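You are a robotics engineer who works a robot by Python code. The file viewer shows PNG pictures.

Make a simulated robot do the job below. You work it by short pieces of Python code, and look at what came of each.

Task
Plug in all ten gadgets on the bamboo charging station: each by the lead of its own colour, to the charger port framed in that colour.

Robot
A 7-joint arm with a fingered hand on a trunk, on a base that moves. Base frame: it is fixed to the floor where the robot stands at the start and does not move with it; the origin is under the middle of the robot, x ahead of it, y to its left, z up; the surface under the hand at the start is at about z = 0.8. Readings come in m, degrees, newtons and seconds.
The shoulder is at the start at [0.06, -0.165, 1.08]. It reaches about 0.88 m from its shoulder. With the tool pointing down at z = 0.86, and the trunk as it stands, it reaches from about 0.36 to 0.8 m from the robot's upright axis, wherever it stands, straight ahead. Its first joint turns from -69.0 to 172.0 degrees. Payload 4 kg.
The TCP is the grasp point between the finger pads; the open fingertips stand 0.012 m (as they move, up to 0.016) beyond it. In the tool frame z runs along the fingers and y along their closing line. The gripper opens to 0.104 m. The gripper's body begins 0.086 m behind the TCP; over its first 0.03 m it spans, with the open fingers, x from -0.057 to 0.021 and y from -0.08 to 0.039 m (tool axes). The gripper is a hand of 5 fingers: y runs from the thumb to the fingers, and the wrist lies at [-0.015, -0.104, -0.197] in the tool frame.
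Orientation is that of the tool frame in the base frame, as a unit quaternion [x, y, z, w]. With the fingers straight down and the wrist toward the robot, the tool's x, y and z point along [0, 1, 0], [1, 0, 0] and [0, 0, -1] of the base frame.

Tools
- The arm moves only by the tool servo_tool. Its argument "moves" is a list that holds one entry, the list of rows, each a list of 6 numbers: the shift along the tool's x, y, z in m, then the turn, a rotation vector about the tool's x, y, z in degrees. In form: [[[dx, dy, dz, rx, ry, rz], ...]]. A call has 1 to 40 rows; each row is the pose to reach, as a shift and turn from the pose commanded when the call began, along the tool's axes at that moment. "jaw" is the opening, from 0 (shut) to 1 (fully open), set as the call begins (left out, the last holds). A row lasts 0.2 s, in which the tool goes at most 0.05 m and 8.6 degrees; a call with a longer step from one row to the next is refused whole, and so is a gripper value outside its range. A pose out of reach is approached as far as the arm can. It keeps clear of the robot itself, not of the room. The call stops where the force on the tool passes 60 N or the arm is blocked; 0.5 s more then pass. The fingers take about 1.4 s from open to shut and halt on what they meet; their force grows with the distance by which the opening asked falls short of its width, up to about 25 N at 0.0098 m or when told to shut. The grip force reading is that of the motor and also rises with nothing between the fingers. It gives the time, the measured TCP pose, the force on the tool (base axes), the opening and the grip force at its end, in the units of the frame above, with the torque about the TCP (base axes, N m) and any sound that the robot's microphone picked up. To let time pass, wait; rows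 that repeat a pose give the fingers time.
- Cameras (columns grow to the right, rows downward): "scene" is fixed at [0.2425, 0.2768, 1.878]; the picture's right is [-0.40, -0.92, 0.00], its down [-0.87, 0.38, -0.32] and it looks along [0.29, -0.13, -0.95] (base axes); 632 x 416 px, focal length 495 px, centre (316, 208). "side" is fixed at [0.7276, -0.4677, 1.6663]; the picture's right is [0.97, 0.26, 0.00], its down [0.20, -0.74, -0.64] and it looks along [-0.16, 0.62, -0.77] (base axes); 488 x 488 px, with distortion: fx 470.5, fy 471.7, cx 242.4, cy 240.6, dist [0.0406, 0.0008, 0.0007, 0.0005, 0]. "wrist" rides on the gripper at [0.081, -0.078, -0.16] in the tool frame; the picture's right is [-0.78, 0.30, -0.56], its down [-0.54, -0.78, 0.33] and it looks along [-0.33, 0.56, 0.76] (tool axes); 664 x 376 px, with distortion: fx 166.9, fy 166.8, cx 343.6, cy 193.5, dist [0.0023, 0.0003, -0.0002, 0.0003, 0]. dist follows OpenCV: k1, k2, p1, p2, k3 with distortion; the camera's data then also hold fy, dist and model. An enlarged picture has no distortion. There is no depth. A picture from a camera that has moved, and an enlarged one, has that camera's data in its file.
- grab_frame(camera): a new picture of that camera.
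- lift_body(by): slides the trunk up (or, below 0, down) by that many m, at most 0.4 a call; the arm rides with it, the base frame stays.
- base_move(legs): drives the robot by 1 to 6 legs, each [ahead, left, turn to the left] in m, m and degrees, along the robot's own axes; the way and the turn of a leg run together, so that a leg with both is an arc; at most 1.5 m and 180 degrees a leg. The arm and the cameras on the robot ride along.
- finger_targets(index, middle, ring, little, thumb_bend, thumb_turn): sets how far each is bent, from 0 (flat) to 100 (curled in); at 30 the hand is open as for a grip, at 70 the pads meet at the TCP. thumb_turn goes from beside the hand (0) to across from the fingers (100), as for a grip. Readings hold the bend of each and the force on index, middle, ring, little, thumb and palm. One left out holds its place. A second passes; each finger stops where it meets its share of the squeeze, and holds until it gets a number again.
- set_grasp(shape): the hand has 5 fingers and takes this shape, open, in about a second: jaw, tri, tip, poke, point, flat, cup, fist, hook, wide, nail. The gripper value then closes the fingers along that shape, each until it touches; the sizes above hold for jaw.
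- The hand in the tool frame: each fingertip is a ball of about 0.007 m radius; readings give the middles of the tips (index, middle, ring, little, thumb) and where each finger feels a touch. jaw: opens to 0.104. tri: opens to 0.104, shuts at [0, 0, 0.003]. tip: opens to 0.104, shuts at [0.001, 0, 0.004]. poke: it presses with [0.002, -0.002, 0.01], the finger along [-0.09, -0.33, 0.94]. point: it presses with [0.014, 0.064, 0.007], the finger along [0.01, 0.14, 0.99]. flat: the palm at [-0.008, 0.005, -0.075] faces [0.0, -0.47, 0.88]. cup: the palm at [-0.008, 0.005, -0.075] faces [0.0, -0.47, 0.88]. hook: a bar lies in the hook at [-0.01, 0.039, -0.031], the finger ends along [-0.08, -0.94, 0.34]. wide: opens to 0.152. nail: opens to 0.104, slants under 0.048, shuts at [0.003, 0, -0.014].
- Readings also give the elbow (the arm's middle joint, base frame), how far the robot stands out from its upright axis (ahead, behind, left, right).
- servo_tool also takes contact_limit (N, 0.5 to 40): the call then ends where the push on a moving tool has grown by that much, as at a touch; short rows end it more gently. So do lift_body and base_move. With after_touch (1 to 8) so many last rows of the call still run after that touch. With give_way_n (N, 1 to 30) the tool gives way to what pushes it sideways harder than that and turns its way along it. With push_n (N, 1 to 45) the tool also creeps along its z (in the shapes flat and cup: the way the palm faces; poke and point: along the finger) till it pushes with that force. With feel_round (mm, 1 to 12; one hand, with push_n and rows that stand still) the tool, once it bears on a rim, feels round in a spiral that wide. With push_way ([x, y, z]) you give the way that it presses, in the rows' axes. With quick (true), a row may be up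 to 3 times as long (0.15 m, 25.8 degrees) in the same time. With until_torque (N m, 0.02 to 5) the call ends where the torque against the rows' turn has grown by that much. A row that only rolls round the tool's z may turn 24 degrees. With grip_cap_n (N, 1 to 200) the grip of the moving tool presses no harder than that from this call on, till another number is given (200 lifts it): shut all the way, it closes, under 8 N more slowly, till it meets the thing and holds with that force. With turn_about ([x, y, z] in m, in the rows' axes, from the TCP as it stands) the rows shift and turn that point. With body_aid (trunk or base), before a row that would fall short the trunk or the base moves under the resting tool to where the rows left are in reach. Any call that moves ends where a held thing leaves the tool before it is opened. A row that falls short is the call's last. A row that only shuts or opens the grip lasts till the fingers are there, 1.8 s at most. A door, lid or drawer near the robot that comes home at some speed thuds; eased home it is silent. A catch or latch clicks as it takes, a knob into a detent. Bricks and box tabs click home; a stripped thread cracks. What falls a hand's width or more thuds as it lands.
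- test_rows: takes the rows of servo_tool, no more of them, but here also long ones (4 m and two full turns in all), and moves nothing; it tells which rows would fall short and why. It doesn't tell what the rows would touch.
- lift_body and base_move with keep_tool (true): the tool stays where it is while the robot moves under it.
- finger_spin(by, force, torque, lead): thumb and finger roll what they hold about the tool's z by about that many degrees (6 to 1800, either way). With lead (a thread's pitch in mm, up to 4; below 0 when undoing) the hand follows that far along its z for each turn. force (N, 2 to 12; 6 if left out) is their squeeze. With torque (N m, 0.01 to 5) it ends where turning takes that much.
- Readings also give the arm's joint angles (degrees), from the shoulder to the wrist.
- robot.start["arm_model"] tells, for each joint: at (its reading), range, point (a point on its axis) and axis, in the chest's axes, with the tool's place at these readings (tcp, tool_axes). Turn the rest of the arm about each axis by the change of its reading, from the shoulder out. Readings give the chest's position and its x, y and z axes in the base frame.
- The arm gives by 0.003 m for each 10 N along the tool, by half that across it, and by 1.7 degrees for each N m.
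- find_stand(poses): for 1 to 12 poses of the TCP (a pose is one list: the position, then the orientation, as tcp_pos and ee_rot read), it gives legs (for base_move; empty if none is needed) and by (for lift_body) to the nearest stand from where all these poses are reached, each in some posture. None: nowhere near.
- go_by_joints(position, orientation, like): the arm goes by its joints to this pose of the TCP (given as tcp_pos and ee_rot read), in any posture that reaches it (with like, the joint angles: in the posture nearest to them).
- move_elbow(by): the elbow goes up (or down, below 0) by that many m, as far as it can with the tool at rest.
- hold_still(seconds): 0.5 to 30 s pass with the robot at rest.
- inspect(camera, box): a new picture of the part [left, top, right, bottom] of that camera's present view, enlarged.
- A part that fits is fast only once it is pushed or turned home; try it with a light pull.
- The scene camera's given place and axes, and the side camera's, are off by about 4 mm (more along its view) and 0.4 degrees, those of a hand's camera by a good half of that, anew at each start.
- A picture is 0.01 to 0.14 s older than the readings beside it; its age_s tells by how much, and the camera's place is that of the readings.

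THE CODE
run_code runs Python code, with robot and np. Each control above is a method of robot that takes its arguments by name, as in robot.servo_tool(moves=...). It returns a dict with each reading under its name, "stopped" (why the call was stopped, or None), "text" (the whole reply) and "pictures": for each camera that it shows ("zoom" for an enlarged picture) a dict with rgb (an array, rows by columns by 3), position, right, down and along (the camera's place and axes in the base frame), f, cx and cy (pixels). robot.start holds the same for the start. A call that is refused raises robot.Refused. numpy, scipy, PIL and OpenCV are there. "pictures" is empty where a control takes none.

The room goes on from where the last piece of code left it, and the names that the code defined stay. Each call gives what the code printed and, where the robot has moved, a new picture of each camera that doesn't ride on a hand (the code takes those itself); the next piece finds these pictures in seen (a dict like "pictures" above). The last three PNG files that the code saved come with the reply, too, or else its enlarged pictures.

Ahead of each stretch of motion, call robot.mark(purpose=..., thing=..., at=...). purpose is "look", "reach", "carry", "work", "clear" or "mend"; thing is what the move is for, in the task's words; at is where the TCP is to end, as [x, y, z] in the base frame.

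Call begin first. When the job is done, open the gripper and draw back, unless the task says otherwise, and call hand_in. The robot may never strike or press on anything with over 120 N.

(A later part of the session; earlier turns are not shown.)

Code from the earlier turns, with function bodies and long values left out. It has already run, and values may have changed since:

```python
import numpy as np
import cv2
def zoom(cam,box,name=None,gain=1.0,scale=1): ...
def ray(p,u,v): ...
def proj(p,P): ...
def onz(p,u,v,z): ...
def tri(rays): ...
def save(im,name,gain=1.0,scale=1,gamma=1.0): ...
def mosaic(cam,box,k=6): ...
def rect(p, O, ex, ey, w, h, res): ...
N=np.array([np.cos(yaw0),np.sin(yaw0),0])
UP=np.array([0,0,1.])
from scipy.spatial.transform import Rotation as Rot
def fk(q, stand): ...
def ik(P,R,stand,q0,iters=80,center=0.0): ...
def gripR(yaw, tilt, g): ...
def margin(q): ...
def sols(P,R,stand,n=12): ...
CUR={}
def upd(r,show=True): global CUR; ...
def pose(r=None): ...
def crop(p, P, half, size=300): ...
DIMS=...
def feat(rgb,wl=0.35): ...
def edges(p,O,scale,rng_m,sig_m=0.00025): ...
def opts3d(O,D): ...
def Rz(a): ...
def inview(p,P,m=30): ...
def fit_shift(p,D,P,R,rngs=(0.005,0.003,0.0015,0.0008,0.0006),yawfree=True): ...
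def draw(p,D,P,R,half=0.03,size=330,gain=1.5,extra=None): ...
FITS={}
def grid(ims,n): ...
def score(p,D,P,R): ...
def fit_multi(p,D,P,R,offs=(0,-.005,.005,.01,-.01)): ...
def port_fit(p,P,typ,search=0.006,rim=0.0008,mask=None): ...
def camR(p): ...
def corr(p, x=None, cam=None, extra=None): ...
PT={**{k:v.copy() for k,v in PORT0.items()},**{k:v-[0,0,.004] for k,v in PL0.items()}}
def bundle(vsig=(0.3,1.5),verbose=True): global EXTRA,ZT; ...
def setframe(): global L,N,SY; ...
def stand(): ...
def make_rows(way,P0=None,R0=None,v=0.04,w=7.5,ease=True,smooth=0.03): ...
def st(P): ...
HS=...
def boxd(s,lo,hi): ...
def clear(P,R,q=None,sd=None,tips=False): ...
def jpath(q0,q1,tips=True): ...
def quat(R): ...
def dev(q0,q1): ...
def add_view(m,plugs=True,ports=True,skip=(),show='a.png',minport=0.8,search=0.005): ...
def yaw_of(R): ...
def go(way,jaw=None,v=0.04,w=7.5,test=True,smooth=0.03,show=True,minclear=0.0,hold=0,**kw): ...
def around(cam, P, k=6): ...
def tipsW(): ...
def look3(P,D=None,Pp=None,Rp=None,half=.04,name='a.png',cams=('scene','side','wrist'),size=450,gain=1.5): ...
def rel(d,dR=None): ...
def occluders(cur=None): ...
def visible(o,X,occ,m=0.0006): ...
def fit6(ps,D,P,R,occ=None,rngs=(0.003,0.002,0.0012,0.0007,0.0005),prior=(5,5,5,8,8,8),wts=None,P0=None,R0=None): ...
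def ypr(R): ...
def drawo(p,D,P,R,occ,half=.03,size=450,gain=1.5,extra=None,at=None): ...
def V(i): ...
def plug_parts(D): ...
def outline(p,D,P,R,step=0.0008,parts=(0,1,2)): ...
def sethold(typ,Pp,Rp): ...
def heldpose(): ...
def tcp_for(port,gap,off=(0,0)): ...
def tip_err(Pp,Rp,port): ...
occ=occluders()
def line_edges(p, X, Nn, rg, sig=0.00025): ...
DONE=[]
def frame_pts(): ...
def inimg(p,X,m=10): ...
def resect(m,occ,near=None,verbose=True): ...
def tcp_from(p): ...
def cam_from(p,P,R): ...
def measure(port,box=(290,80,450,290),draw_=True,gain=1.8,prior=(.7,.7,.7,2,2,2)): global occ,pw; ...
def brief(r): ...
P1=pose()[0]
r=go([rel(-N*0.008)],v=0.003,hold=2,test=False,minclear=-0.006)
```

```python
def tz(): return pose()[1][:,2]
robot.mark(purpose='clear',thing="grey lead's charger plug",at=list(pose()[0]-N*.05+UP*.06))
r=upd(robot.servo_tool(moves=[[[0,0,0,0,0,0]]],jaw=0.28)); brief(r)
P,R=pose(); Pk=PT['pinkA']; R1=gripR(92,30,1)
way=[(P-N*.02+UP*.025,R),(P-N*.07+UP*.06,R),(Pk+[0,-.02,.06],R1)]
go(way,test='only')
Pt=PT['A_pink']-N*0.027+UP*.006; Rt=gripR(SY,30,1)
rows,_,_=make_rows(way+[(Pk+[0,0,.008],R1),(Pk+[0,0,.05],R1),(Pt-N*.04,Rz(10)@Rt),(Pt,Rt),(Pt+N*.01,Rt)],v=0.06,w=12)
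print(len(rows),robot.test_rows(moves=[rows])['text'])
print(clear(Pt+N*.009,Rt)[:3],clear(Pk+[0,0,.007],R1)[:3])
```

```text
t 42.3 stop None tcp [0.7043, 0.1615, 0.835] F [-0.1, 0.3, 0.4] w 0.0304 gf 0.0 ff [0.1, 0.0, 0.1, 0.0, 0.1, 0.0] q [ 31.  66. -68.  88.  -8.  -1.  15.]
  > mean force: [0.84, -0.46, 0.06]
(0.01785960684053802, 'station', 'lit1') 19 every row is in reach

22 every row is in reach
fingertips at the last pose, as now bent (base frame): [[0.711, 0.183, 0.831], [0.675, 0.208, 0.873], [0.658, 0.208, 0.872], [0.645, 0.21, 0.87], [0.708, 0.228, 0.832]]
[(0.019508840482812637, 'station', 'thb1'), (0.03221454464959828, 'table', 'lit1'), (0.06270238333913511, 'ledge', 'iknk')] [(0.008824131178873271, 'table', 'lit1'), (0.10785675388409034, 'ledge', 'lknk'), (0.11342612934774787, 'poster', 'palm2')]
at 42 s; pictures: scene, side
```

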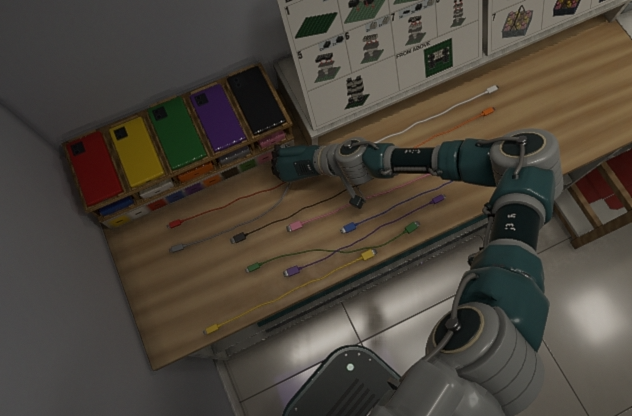

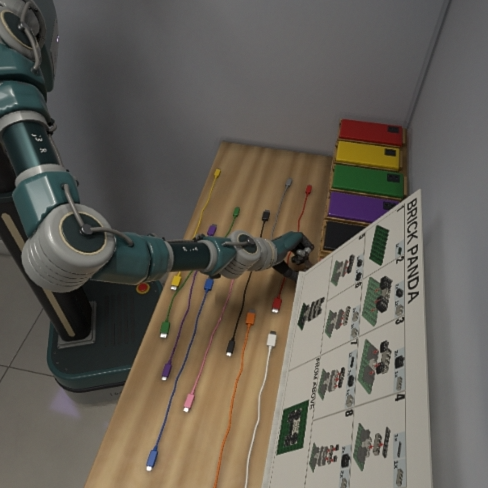

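```python
def locate(typ,P,yaw,cams=('scene','side'),name='b.png',flat=True,multi=True,half=.04):
    P=np.array(P,float); 
    if flat: P[2]=ZT
    ps=[around(c,P) for c in cams]; occ=occluders(); D=DIMS[typ]; best=None
    for o in ((0,-.005,.005) if multi else (0,)):
        R=Rz(yaw)
        a,b,info=fit6(ps,D,P+o*R[:,0],R,occ,rngs=(0.004,0.003,0.002,0.0012,0.0007,0.0005),prior=(8,8,0.3,1.5,1.5,20) if flat else (8,8,8,20,20,20))
        s=info['good'].mean()
        if best is None or s>best[0]: best=(s,a,b,info)
    s,a,b,info=best; print('plug',a,ypr(b),info['good'],info['n'])
    if name: save(np.hstack([drawo(p,D,a,b,occ,half=half,size=360) for p in ps]),name)
    return a,b
TIPC=np.array([0.001,0,0.003])
def grasp_pose(Pp,yaw,g,tilt=None,back=None):
    tilt=tilt or (45 if g==2 else 30); back=back if back is not None else (0.0045 if g==2 else 0.002)
    R=gripR(yaw,tilt,g); c=Pp-back*Rz(yaw)[:,0]; P=c-R@TIPC
    P[2]=Pp[2]+0.0035-(R@TIPC)[2]+0.0
    return P,R
Pp,Rp=locate('A',PT['pinkA'],yaw_of(FITS['pinkA',0][1]))
G=grasp_pose(Pp,yaw_of(Rp),1); print(G[0])
P,R=pose()
robot.mark(purpose='reach',thing="pink lead's charger plug",at=list(G[0]))
r=go([(P-N*.02+UP*.025,R),(P-N*.07+UP*.06,R),(G[0]+[0,-.01,.05],G[1]),(G[0]+UP*.012,G[1])],smooth=0.02)
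print((pose()[0]-G[0])*1e3)
ps=look3(Pp,DIMS['A'],Pp,Rp,half=.035,size=360)
z=zoom('scene',[225,130,330,200],'c.png',2.0,1.5)
```

```text
plug [0.5533 0.2021 0.8048] [89.4 -0.6  0.5] [0.84] [192]
[0.5533 0.1977 0.8104]
t 47.6 stop None tcp [0.5545, 0.1973, 0.8223] F [0.8, -0.3, -0.4] w 0.0308 gf 0.1 ff [0.1, 0.0, 0.0, 0.0, 0.0, 0.1] q [-12.  57. -26. 111.   8. -32.  93.]
[ 1.2444 -0.4439 11.9101]
at 48 s; pictures: scene, side, b.png, a.png, c.png
```

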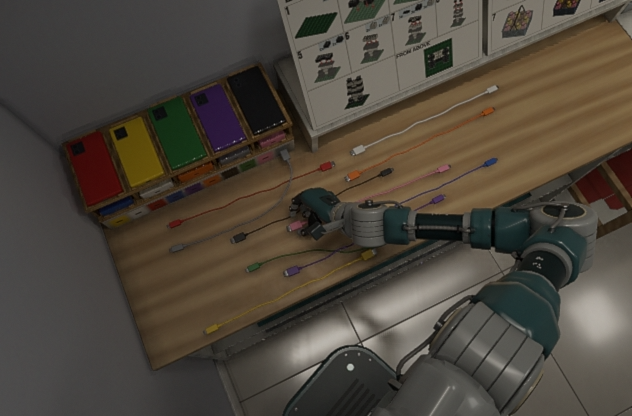

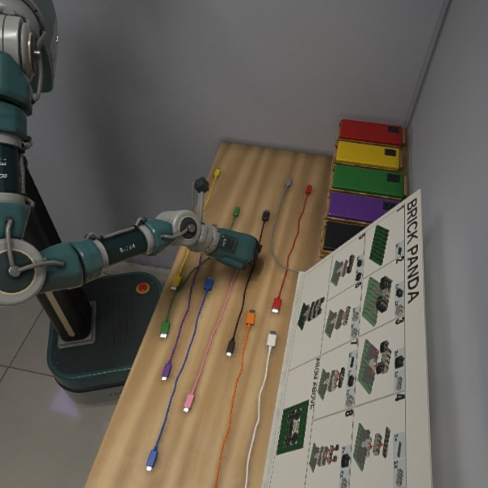

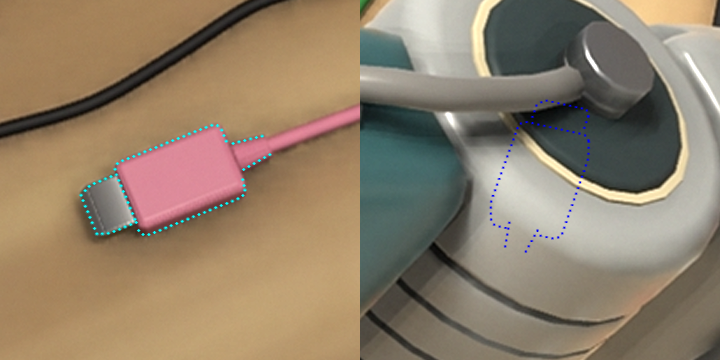

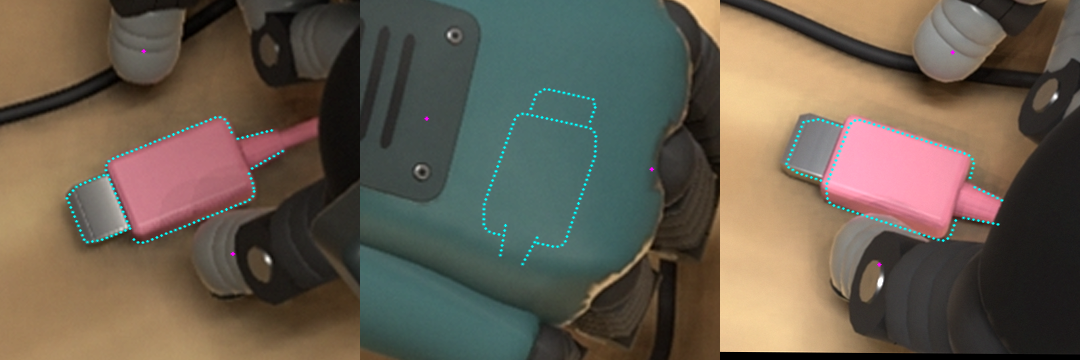

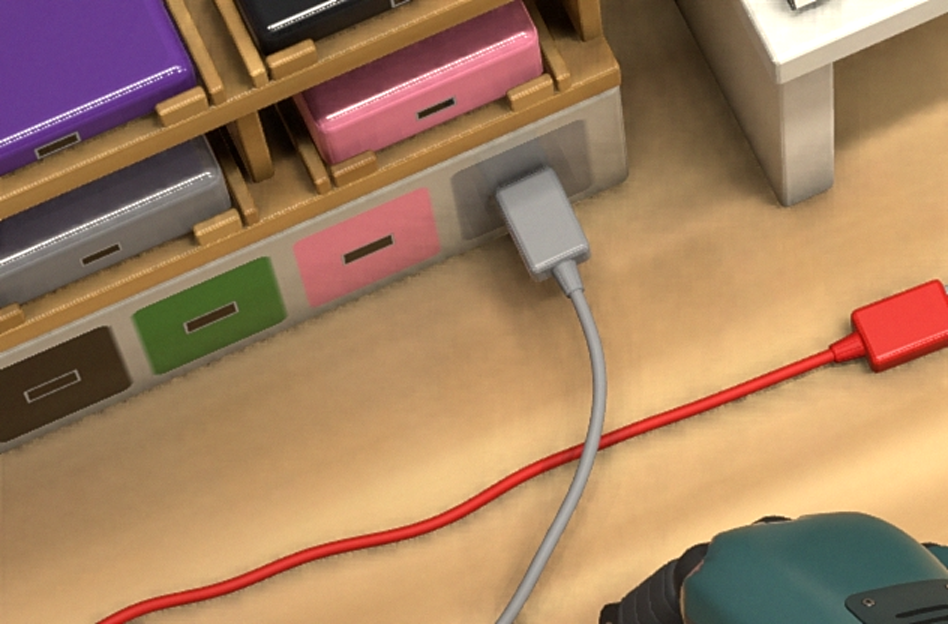

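```python
def descend_close(G,jaw=None,dz=0.0):
    r=go([(G[0]+UP*dz,G[1])],v=0.004,contact_limit=5,test=False,jaw=jaw,minclear=-0.002); print((pose()[0]-G[0])*1e3)
    return r
r=descend_close(G,jaw=0.215)
```

```text
t 49.4 stop stopped in row 5: the force on the tool changed by as much as was asked; the commanded pose now lies on the row's line, as far along as the tool got tcp [0.5535, 0.1982, 0.8118] F [-0.5, -0.4, 0.8] w 0.0202 gf 3.1 ff [0.3, 0.0, 0.0, 0.0, 0.7, 0.1] q [-13.  55. -26. 109.   6. -31.  92.]
[0.2444 0.4561 1.4101]
at 49 s; pictures: scene, side
```

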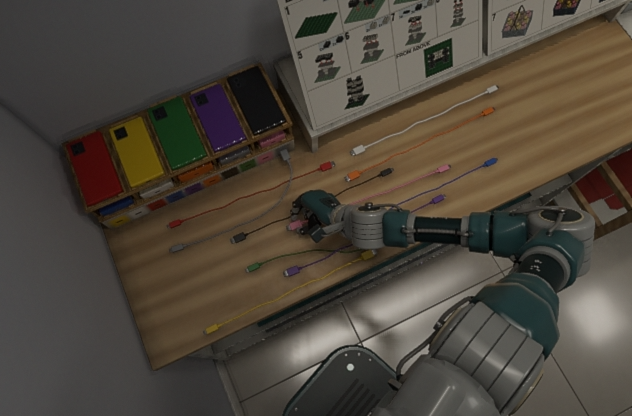

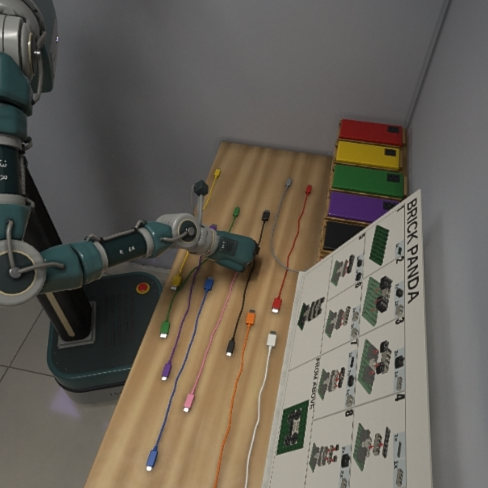

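```python
def pinch(down=0.0018):
    P,R=pose(); d=R.T@(-UP*down)
    r=upd(robot.servo_tool(moves=[[[*map(float,d),0,0,0]]*4],jaw=0.0)); print(r['fingertips'][0],r['fingertips'][4],r.get('touch')); return r
def inhand(typ,Pp,Rp,cams=('scene','side','wrist'),prior=(3,2,2,5,5,4),name='a.png',gain=1.5):
    global ps,occ
    occ=occluders(); P,R=pose(); D=DIMS[typ]
    ps=[around(c,Pp) for c in cams]
    ps=[cam_from(p,P,R) if p['cam']=='wrist' else p for p in ps]
    a,b,info=fit6(ps,D,Pp,Rp,occ,prior=prior)
    print('held',a,ypr(b),info,'in tool',R.T@(a-P),'moved',np.round(Rp.T@(a-Pp)*1e3,1))
    if name: save(np.hstack([drawo(p,D,a,b,occ,size=400,gain=gain) for p in ps]),name)
    return a,b
pinch(); sethold('A',Pp,Rp)
robot.mark(purpose='carry',thing="pink lead's charger plug",at=list(tcp_for('A_pink',0.01)[0]))
r=go([rel([0,0,0.035])],v=0.014)
a,b=inhand('A',*heldpose())
```

```text
t 50.8 stop None tcp [0.5534, 0.1962, 0.8136] F [-0.8, 0.7, 4.0] w 0.0162 gf 15.8 ff [11.8, 0.0, 0.0, 0.0, 12.4, 0.0] q [-13.  55. -26. 109.   6. -31.  92.]
[0.0015, 0.0134, 0.0038] [0.001, -0.012, 0.0023] [[-0.0001, 0.0089, 0.0044], None, None, None, [-0.0011, -0.0072, 0.0044]]
t 52.5 stop None tcp [0.5539, 0.1972, 0.846] F [0.3, 0.3, 0.1] w 0.0123 gf 10.9 ff [5.7, 0.0, 0.0, 0.0, 5.5, 0.0] q [-14.  59. -24. 115.   9. -35.  93.]
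held [0.5544 0.2013 0.8335] [93.3 -3.6 -0.3] {'good': array([0.66, 0.  , 0.71]), 'n': [122, 3, 105], 'sd': array([0.26, 0.08, 0.73, 1.92, 1.85, 0.64])} in tool [-0.0027  0.0004  0.0129] moved [-1.7 -0.7 -3.7]
at 52 s; pictures: scene, side, a.png
```

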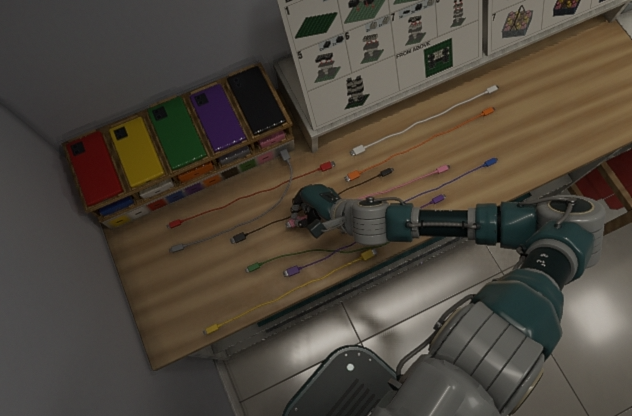

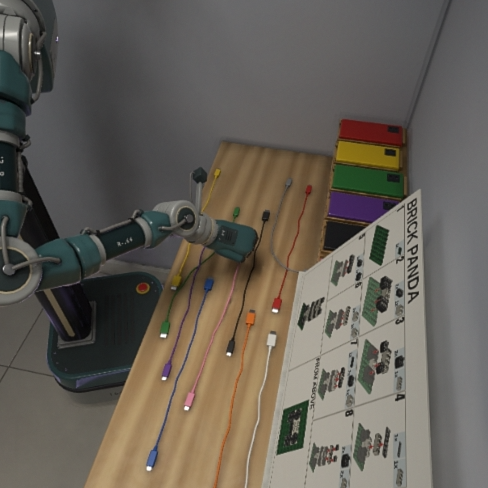

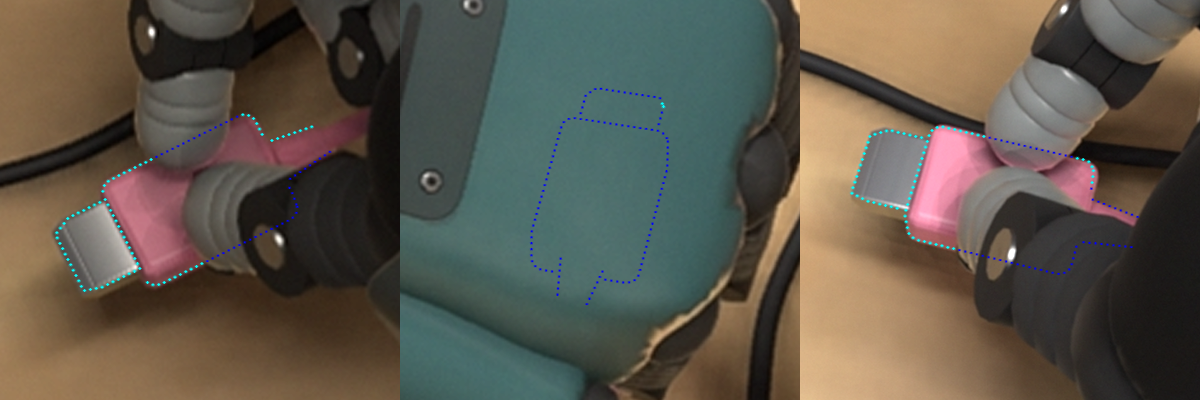

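```python
robot.mark(purpose='mend',thing="pink lead's charger plug",at=list(G[0]))
sethold('A',a,b)
r=go([rel([0,0,-0.0285])],v=0.012,test=False)
r=upd(robot.servo_tool(moves=[[[0,0,0,0,0,0]]],jaw=0.25))
Pp,Rp=locate('A',[0.554,0.2015,ZT],91,cams=('scene',))
G=grasp_pose(Pp,yaw_of(Rp),1); print(G[0])
r=go([(G[0]-UP*.002,G[1])],v=0.003,test=False,hold=1,minclear=-0.003); print((pose()[0]-G[0])*1e3,r['fingertips'][0],r['fingertips'][4],r.get('touch'))
ps=look3(Pp,DIMS['A'],Pp,Rp,half=.035,size=400,cams=('scene','wrist'))
```

```text
t 53.6 stop None tcp [0.5524, 0.1976, 0.8185] F [0.1, -0.8, 0.1] w 0.0132 gf 11.1 ff [6.1, 0.1, 0.0, 0.0, 5.9, 0.0] q [-13.  56. -25. 110.   7. -32.  92.]
t 55.0 stop None tcp [0.5523, 0.1977, 0.8188] F [0.3, -0.2, 0.6] w 0.029 gf 0.1 ff [0.0, 0.0, 0.0, 0.1, 0.0, 0.1] q [-13.  56. -25. 110.   7. -32.  92.]
plug [0.5538 0.2017 0.8048] [94.8 -0.6  0.4] [0.68] [193]
[0.5541 0.1973 0.8104]
t 56.9 stop None tcp [0.5563, 0.1964, 0.8119] F [-0.9, -1.4, 9.2] w 0.0246 gf 0.8 ff [2.2, 0.0, 0.0, 0.1, 6.4, 0.0] q [ -9.  58. -30. 107.  12. -27.  87.]
[ 2.1713 -0.9429  1.5084] [0.001, 0.0156, 0.0034] [0.0024, -0.0186, 0.0024] [[-0.004, 0.0162, 0.01], None, None, None, [-0.0033, -0.02, 0.0109]]
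at 57 s; pictures: scene, side, b.png, a.png
```

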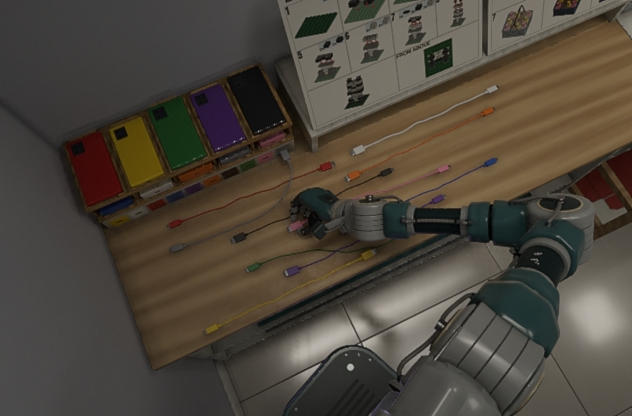

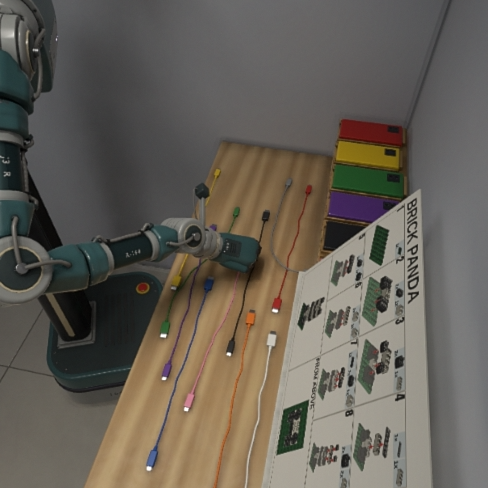

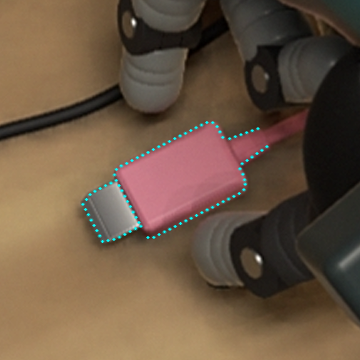

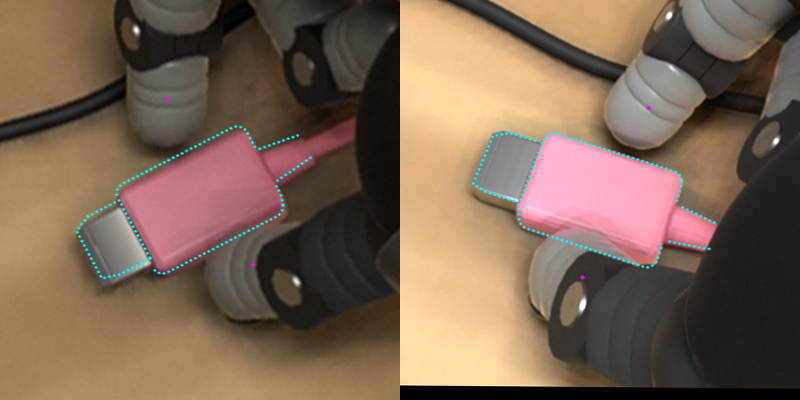

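```python
r=pinch(down=0.0005)
ps=look3(Pp,DIMS['A'],Pp,Rp,half=.03,size=400,cams=('scene','wrist'))
```

```text
t 58.2 stop None tcp [0.5566, 0.1969, 0.8114] F [-2.2, -0.4, 7.5] w 0.0174 gf 24.8 ff [23.6, 0.1, 0.1, 0.0, 23.2, 0.0] q [ -9.  58. -30. 107.  12. -27.  87.]
[0.0008, 0.0114, 0.0013] [0.0022, -0.0128, 0.0027] [[-0.0003, 0.0081, 0.003], None, None, None, [0.0009, -0.0083, 0.0027]]
at 58 s; pictures: scene, side, a.png
```

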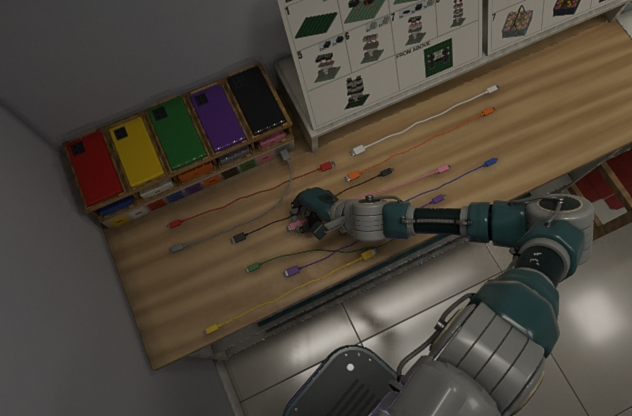

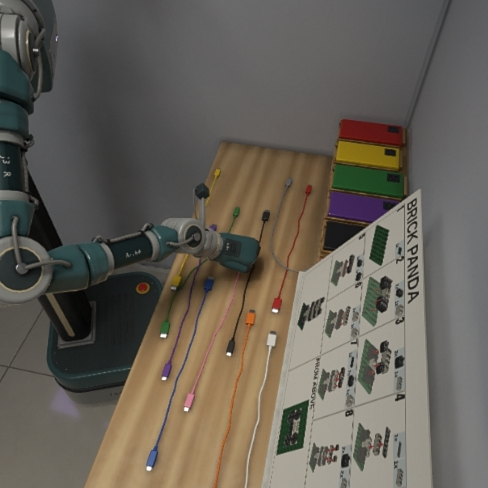

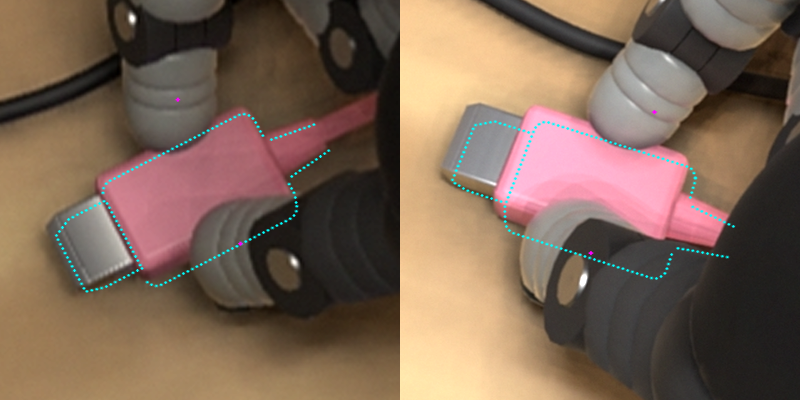

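```python
a,b=inhand('A',Pp+[.002,0,0],Rp,cams=('scene','wrist'),prior=(3,3,.3,2,2,4),name=None); sethold('A',a-UP*.0007,Rz(yaw_of(b)))
Pt,Rt=tcp_for('A_pink',0.015); P,R=pose()
robot.mark(purpose='carry',thing="pink lead's charger plug",at=list(Pt))
r=go([(P+UP*.045,R),(Pt-N*.035+UP*.02,Rz(12)@Rt),(Pt,Rt)],v=0.025,smooth=0.015)
print(r['fingertips'][0],r['fingertips'][4],r.get('touch'))
a,b=inhand('A',*heldpose()); print(tip_err(a,b,'A_pink'))
w=robot.grab_frame(camera='wrist')['pictures']['wrist']; save(w['rgb'],'b.png',1.4,1.5)
```

```text
held [0.5555 0.2018 0.8048] [93.5 -1.4  0. ] {'good': array([0.32, 0.5 ]), 'n': [132, 111], 'sd': array([0.12, 0.09, 0.28, 1.71, 1.34, 0.54])} in tool [ 0.001  -0.0007  0.0082] moved [ 0.2  0.2 -0. ]
t 60.4 stop stopped in row 9: the held thing left the tool; the commanded pose is now the measured one tcp [0.5953, 0.1972, 0.8536] F [0.0, 0.2, 1.2] w 0.0 gf 7.4 ff [0.1, 0.0, 0.0, 0.1, 0.1, 0.0] q [ -8.  41. -20. 115.  -5. -64. 106.]
[0.0009, 0.0057, 0.0056] [0.0001, -0.008, 0.0033] None
held [0.5963 0.2022 0.8463] [64.8 -6.3  0.3] {'good': array([0.17, 0.1 ]), 'n': [103, 101], 'sd': array([0.65, 0.23, 1.64, 3.42, 3.57, 1.54])} in tool [ 0.0006 -0.0016  0.0088] moved [-0.1  0.9  0.1]
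[-117.67   21.18   14.8 ]
at 60 s; pictures: scene, side, a.png, b.png
```

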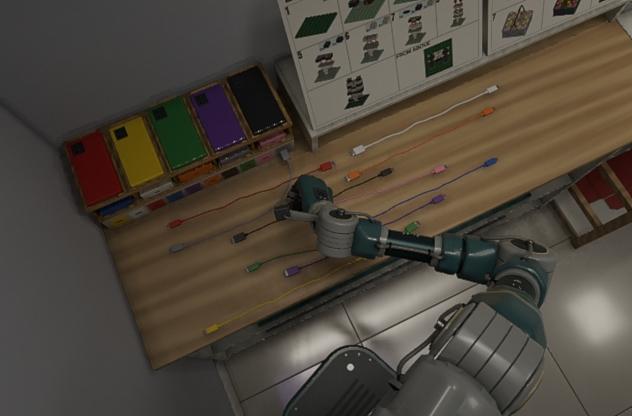

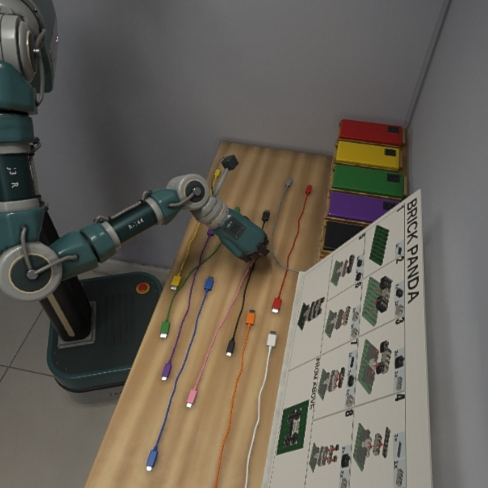

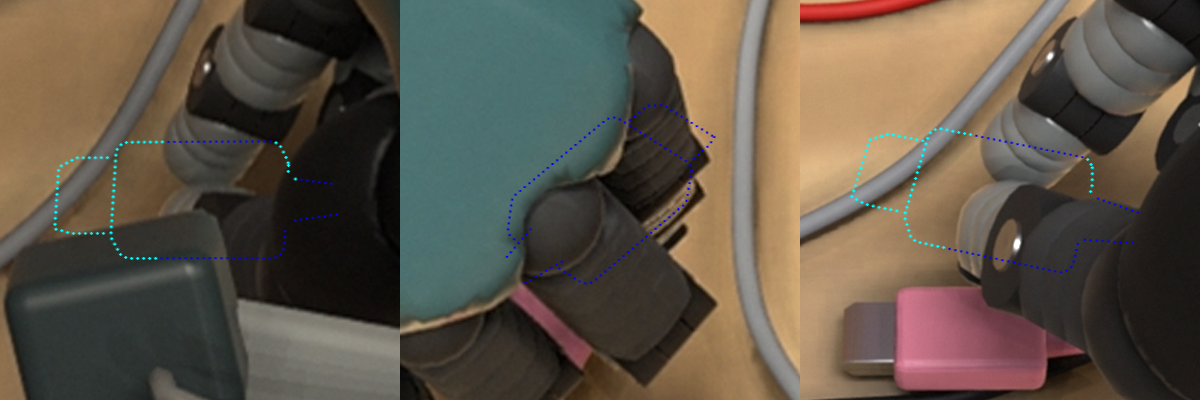

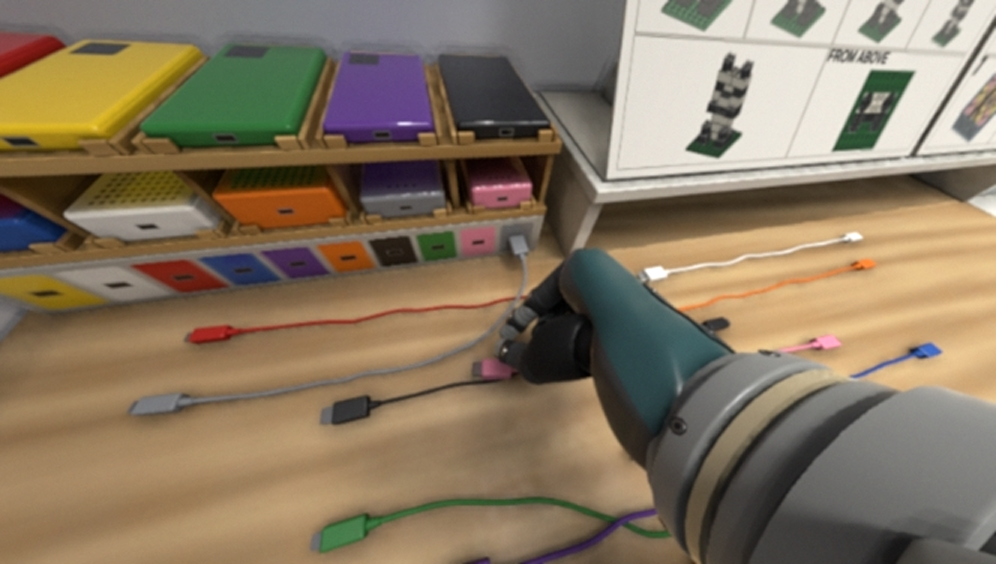

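```python
robot.mark(purpose='mend',thing="pink lead's charger plug",at=[0.575,0.2,0.83])
r=upd(robot.set_grasp(shape='nail'))
P,R=pose()
r=go([(np.array([0.585,0.17,0.87]),gripR(92,15,1))],jaw=0.27,hold=2)
print(r['fingertips'],r['bend'])
P,R=pose()
ps=look3(P+R@[0,0,-.008],half=.04,size=450)
z=zoom('scene',[250,175,355,245],'c.png',2.0,1.2)
```

```text
t 61.3 stop None tcp [0.5956, 0.1986, 0.853] F [0.6, -0.3, 0.0] w 0.0958 gf 0.0 ff [0.0, 0.0, 0.0, 0.0, 0.0, 0.0] q [ -8.  41. -20. 115.  -5. -63. 106.]
t 63.4 stop None tcp [0.5844, 0.1706, 0.8695] F [0.2, -0.2, -0.4] w 0.0281 gf 0.1 ff [0.0, 0.1, 0.1, 0.1, 0.1, 0.0] q [ -3.  63. -27. 117.  19. -51.  80.]
[[0.0025, 0.0205, -0.0143], [-0.0085, -0.0041, -0.0481], [-0.0251, -0.0075, -0.0547], [-0.0361, -0.0082, -0.0615], [0.0009, -0.0224, -0.0155]] [71.0, 93.0, 95.0, 96.0, 50.0, 100.0]
at 63 s; pictures: scene, side, a.png, c.png
```

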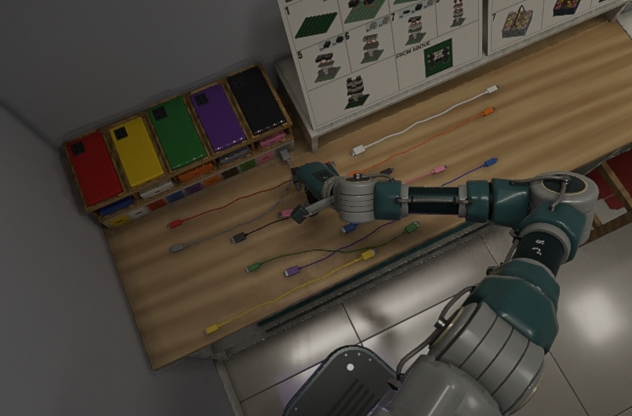

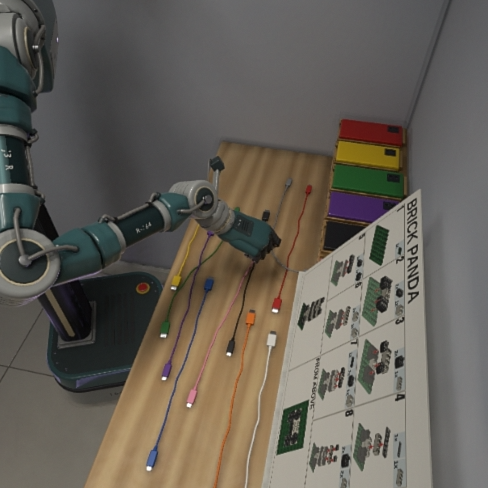

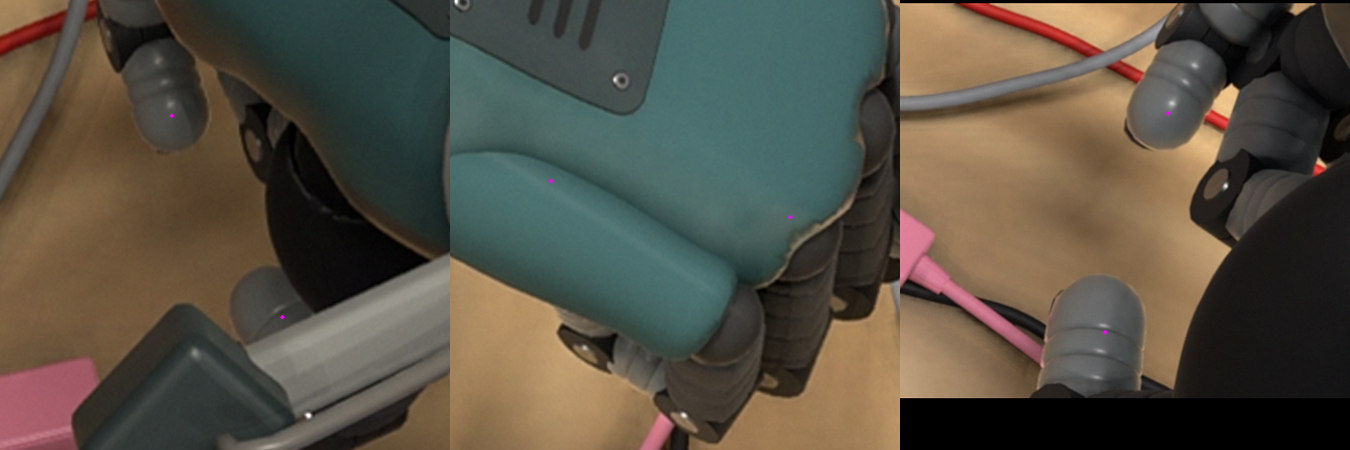

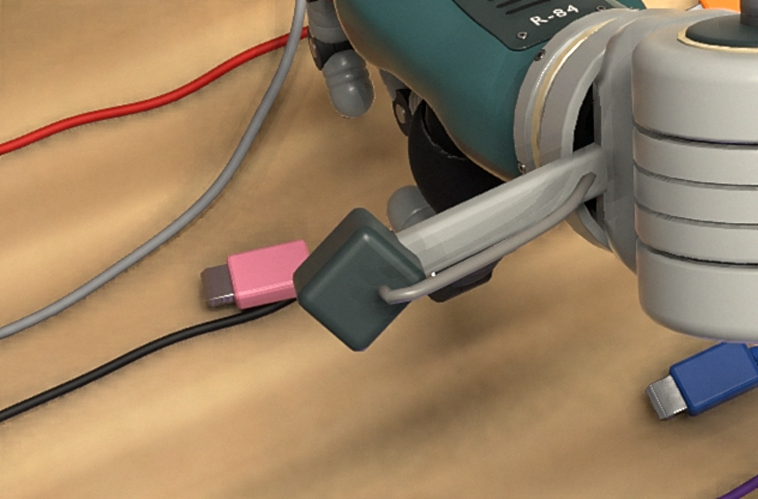

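```python
def topview(p,c,w=0.24,h=0.24,res=0.0004,z=0.803,gain=1.5,gridstep=0.05):
    # x ahead is up, y left is left
    im=rect(p,[c[0],c[1],z],[0,-1,0],[-1,0,0],w,h,res); im=np.ascontiguousarray(np.clip(im*float(gain),0,255).astype(np.uint8)); H,W=im.shape[:2]
    for x in np.arange(np.ceil((c[0]-h/2)/gridstep),np.floor((c[0]+h/2)/gridstep)+1)*gridstep:
        v=int(H/2-(x-c[0])/res); cv2.putText(im,f'{x:.2f}',(2,v+4),0,0.4,(255,255,255))
        for y in np.arange(np.ceil((c[1]-w/2)/gridstep),np.floor((c[1]+w/2)/gridstep)+1)*gridstep:
            u=int(W/2-(y-c[1])/res); cv2.drawMarker(im,(u,v),(255,255,255),cv2.MARKER_CROSS,5,1); cv2.putText(im,f'{y:.2f}',(u-14,H-4),0,0.4,(255,255,255))
    return im
m=mosaic('wrist',[240,170,400,290],6); pw=cam_from(m,*pose())
save(topview(pw,[0.59,0.21],0.2,0.14,0.00025),'a.png')
def cropray(p,at,half,size,u,v):
    d=at-p['position']; dist=np.linalg.norm(d); d=d/dist
    ex=np.array(p['right'])-d*(d@np.array(p['right'])); ex/=np.linalg.norm(ex); ey=np.cross(d,ex)
    X=at+((u-size/2)*ex+(v-size/2)*ey)*2*half/size; e=X-p['position']; return p['position'],e/np.linalg.norm(e)
P,R=pose(); at=P+R@[0,0,-.008]
def atx(o,d,x): 
    o=R.T@(o-P); d=R.T@d; return o+d*(x-o[0])/d[0]
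print('mid DIP (wrist ray at x=-.002)',atx(*cropray(ps[2],at,.04,450,316,186),-.002))
print('little PIP (side ray at x=-.047)',atx(*cropray(ps[1],at,.04,450,683-450,418),-.047),'little DIP',atx(*cropray(ps[1],at,.04,450,590-450,350),-.044))
print('ring PIP',atx(*cropray(ps[1],at,.04,450,768-450,380),-.036),'mid PIP',atx(*cropray(ps[1],at,.04,450,845-450,302),-.019))
```

```text
mid DIP (wrist ray at x=-.002) [-0.002   0.0037 -0.03  ]
little PIP (side ray at x=-.047) [-0.047   0.0123 -0.0347] little DIP [-0.044  -0.0038 -0.0499]
ring PIP [-0.036   0.0247 -0.0314] mid PIP [-0.019   0.0348 -0.031 ]
at 63 s; pictures: a.png
```

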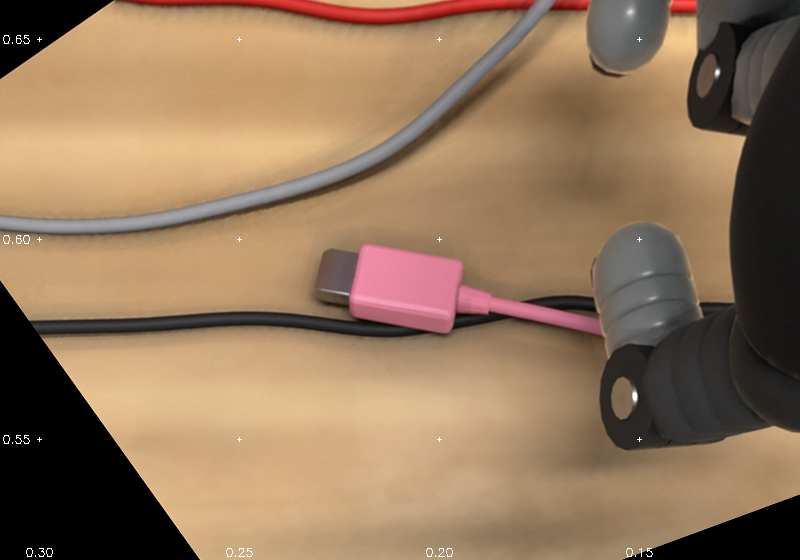

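```python
HS[:5]=[[-.040,.012,-.035,.0085],[-.037,-.004,-.048,.008],[-.028,.025,-.031,.009],[-.026,0,-.036,.009],[-.011,.02,-.030,.009]]
occ=occluders()
Pg=np.array([0.587,0.208,0.806]); pv=[around('scene',Pg),around('side',Pg),pw]
best=None
for roll in (5,12,20):
    R0=Rz(80)@Rot.from_euler('x',roll,degrees=True).as_matrix()
    a,b,info=fit6([pv[0],pv[2]],DIMS['A'],Pg,R0,occ,prior=(5,5,1,5,4,8),rngs=(.004,.003,.002,.0012,.0007,.0005)); print(a,ypr(b),info)
    if best is None or info['good'].mean()>best[0]: best=(info['good'].mean(),a,b)
_,Pp,Rp=best
save(np.hstack([drawo(p,DIMS['A'],Pp,Rp,occ,size=400) for p in pv]),'a.png')
```

```text
[0.5869 0.2086 0.8065] [78.2 -3.5  8.9] {'good': array([0.24, 0.61]), 'n': [192, 194], 'sd': array([0.27, 0.08, 0.74, 1.78, 1.4 , 0.77])}
[0.5868 0.2086 0.8066] [78.5 -3.4 10.1] {'good': array([0.24, 0.59]), 'n': [192, 194], 'sd': array([0.28, 0.08, 0.77, 1.68, 1.4 , 0.81])}
[0.5868 0.2086 0.8067] [78.6 -3.3 11.3] {'good': array([0.24, 0.57]), 'n': [192, 192], 'sd': array([0.29, 0.08, 0.81, 1.66, 1.4 , 0.85])}
at 63 s; pictures: a.png
```

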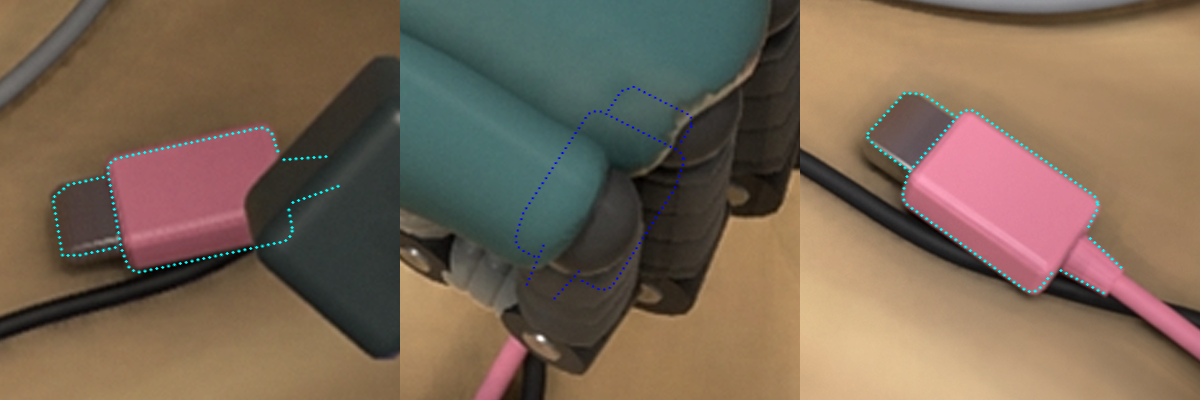

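```python
CMD=None
def cmd(): return CMD if CMD is not None else pose()
def go(way,jaw=None,v=0.04,w=7.5,test=True,smooth=0.03,show=True,minclear=0.0,hold=0,free=True,**kw):
    """way in the commanded frame"""
    global CMD
    P0,R0=cmd()
    rows,PP,RR=make_rows(way,P0,R0,v=v,w=w,smooth=smooth)
    rows+= [rows[-1]]*hold
    c=min(clear(p,r)[0] for p,r in zip(PP,RR))
    if c[0]<minclear: raise RuntimeError(f'clearance {c}')
    if test:
        t=robot.test_rows(moves=[rows])
        if test=='only': print(c,len(rows),t['text'].split('fingertips')[0]); return t
        if 'every row is in reach' not in t['text']: raise RuntimeError(t['text'])
    if jaw is not None: kw['jaw']=float(jaw)
    r=upd(robot.servo_tool(moves=[rows],**kw),show)
    if r['stopped'] or 'push_n' in kw: CMD=None
    else:
        P,R=pose(); Pc,Rc=PP[-1],RR[-1]
        if free and np.linalg.norm(r['ft_force'])<2.0:
            Pc=Pc+0.35*(P-Pc); Rc=Rot.from_rotvec(0.35*Rot.from_matrix(R@Rc.T).as_rotvec()).as_matrix()@Rc
        CMD=(Pc,Rc)
    if r.get('heard'): print('  HEARD',r['heard'])
    return r
def rel(d,dR=None):
    P,R=cmd(); return (P+np.array(d,float),R if dR is None else dR@R)
def fix(P,R):
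    # commanded pose that brings the measured pose to P,R
    Pm,Rm=pose(); Pc,Rc=cmd(); return Pc+(P-Pm),(R@Rm.T)@Rc
def still(jaw,n=1,**kw):
    r=upd(robot.servo_tool(moves=[[[0,0,0,0,0,0]]*n],jaw=float(jaw),**kw))
    if r.get('heard'): print('  HEARD',r['heard'])
    return r
def tips(): print('   tips',CUR['fingertips'][0],CUR['fingertips'][4],'touch',[CUR['touch'][i] for i in (0,4)] if CUR.get('touch') else None)
robot.mark(purpose='mend',thing="pink lead's charger plug",at=list(Pp))
r=upd(robot.set_grasp(shape='tip'))
G=grasp_pose(np.r_[Pp[:2],ZT],yaw_of(Rp),1)
r=go([(G[0]+UP*.04,G[1]),(G[0]+UP*.013,G[1])],jaw=0.25,v=0.015,smooth=0.01); print((pose()[0]-G[0])*1e3)
ps=look3(Pp,DIMS['A'],Pp,Rp,half=.035,size=400,cams=('scene','wrist'))
```

```text
t 64.3 stop None tcp [0.5844, 0.1706, 0.8694] F [-0.3, -0.5, 0.2] w 0.095 gf 0.0 ff [0.0, 0.0, 0.0, 0.1, 0.1, 0.0] q [ -3.  63. -27. 117.  19. -51.  80.]
t 66.1 stop None tcp [0.5869, 0.2055, 0.8238] F [0.3, 0.2, 1.0] w 0.0256 gf 0.2 ff [0.0, 0.0, 0.0, 0.0, 0.1, 0.1] q [-10.  47. -22. 109.   4. -44.  94.]
[ 0.9351  1.1801 13.452 ]
at 66 s; pictures: scene, side, a.png
```

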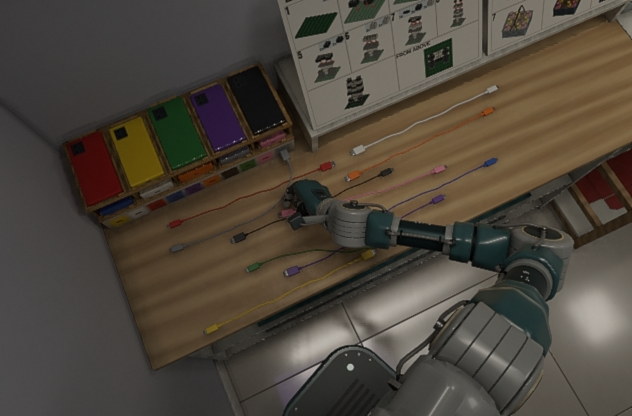

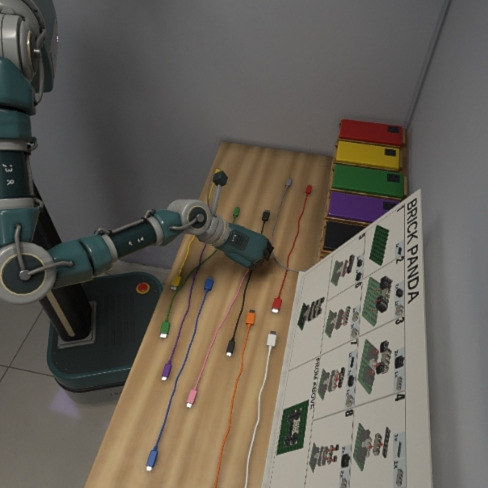

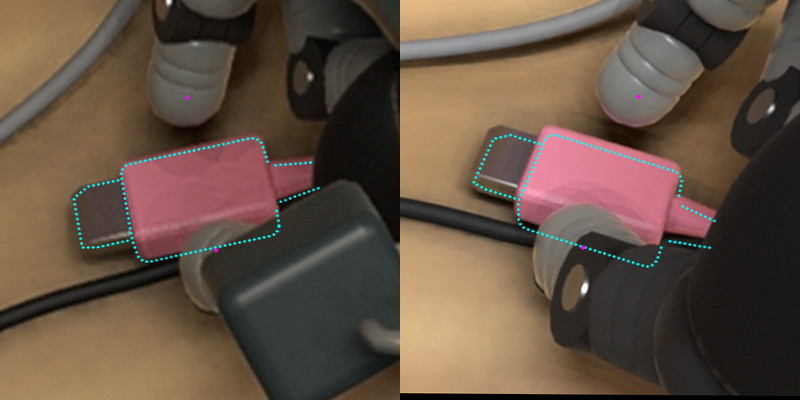

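```python
Pc,Rc=fix(G[0]-UP*.0015+Rp[:,1]*np.array([1,1,0])*0.001,G[1])
r=go([(Pc+UP*.006,Rc),(Pc,Rc)],v=0.005,test=False,smooth=0,minclear=-0.003); print((pose()[0]-G[0])*1e3); tips()
r=still(0,grip_cap_n=7); tips()
a,b=inhand('A',Pp,Rp,cams=('scene','wrist'),prior=(3,3,1,8,4,4),name='b.png'); sethold('A',a,b)
r=go([rel([0,0,0.025])],v=0.008,test=False); tips()
a,b=inhand('A',*heldpose())
```

```text
t 67.5 stop None tcp [0.5841, 0.2005, 0.8126] F [-0.6, -1.3, 6.9] w 0.0263 gf 0.0 ff [1.0, 0.0, 0.0, 0.0, 5.3, 0.0] q [-10.  47. -22. 108.   2. -41.  95.]
[-1.8649 -3.8199  2.252 ]
   tips [-0.0003, 0.0179, 0.0034] [-0.0001, -0.021, 0.0026] touch [[-0.0055, 0.0205, 0.0107], [-0.0048, -0.0229, 0.0115]]
t 68.2 stop None tcp [0.5842, 0.2005, 0.8128] F [-1.9, -0.7, 6.9] w 0.0113 gf 3.0 ff [1.7, 0.0, 0.1, 0.0, 7.5, 0.0] q [-10.  47. -22. 108.   2. -41.  95.]
   tips [0.0006, 0.0139, 0.0062] [0.0011, -0.0168, 0.0044] touch [[0.0005, 0.0087, 0.0054], [-0.0022, -0.0164, 0.0111]]
held [0.584  0.2079 0.8065] [81.8 -4.9  8. ] {'good': array([0.41, 0.77]), 'n': [150, 139], 'sd': array([0.27, 0.11, 0.65, 1.6 , 1.6 , 0.92])} in tool [ 0.0031 -0.0017  0.0091] moved [-1.2  2.6 -0.5]
t 69.8 stop None tcp [0.5842, 0.2027, 0.8335] F [0.8, -0.5, 0.4] w 0.0134 gf 2.7 ff [2.9, 0.1, 0.1, 0.1, 2.8, 0.0] q [-11.  49. -21. 111.   4. -44.  95.]
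   tips [0.0014, 0.0137, 0.0032] [0.0014, -0.0155, 0.0026] touch [[0.0007, 0.0083, 0.0029], [0.0018, -0.0101, 0.0042]]
held [0.5849 0.2095 0.8263] [81.2 -3.5  4.7] {'good': array([0.53, 0.79]), 'n': [144, 128], 'sd': array([0.29, 0.07, 0.68, 1.7 , 1.42, 0.74])} in tool [ 0.0023 -0.0007  0.0096] moved [-0.4 -1.1 -0.8]
at 70 s; pictures: scene, side, b.png, a.png
```

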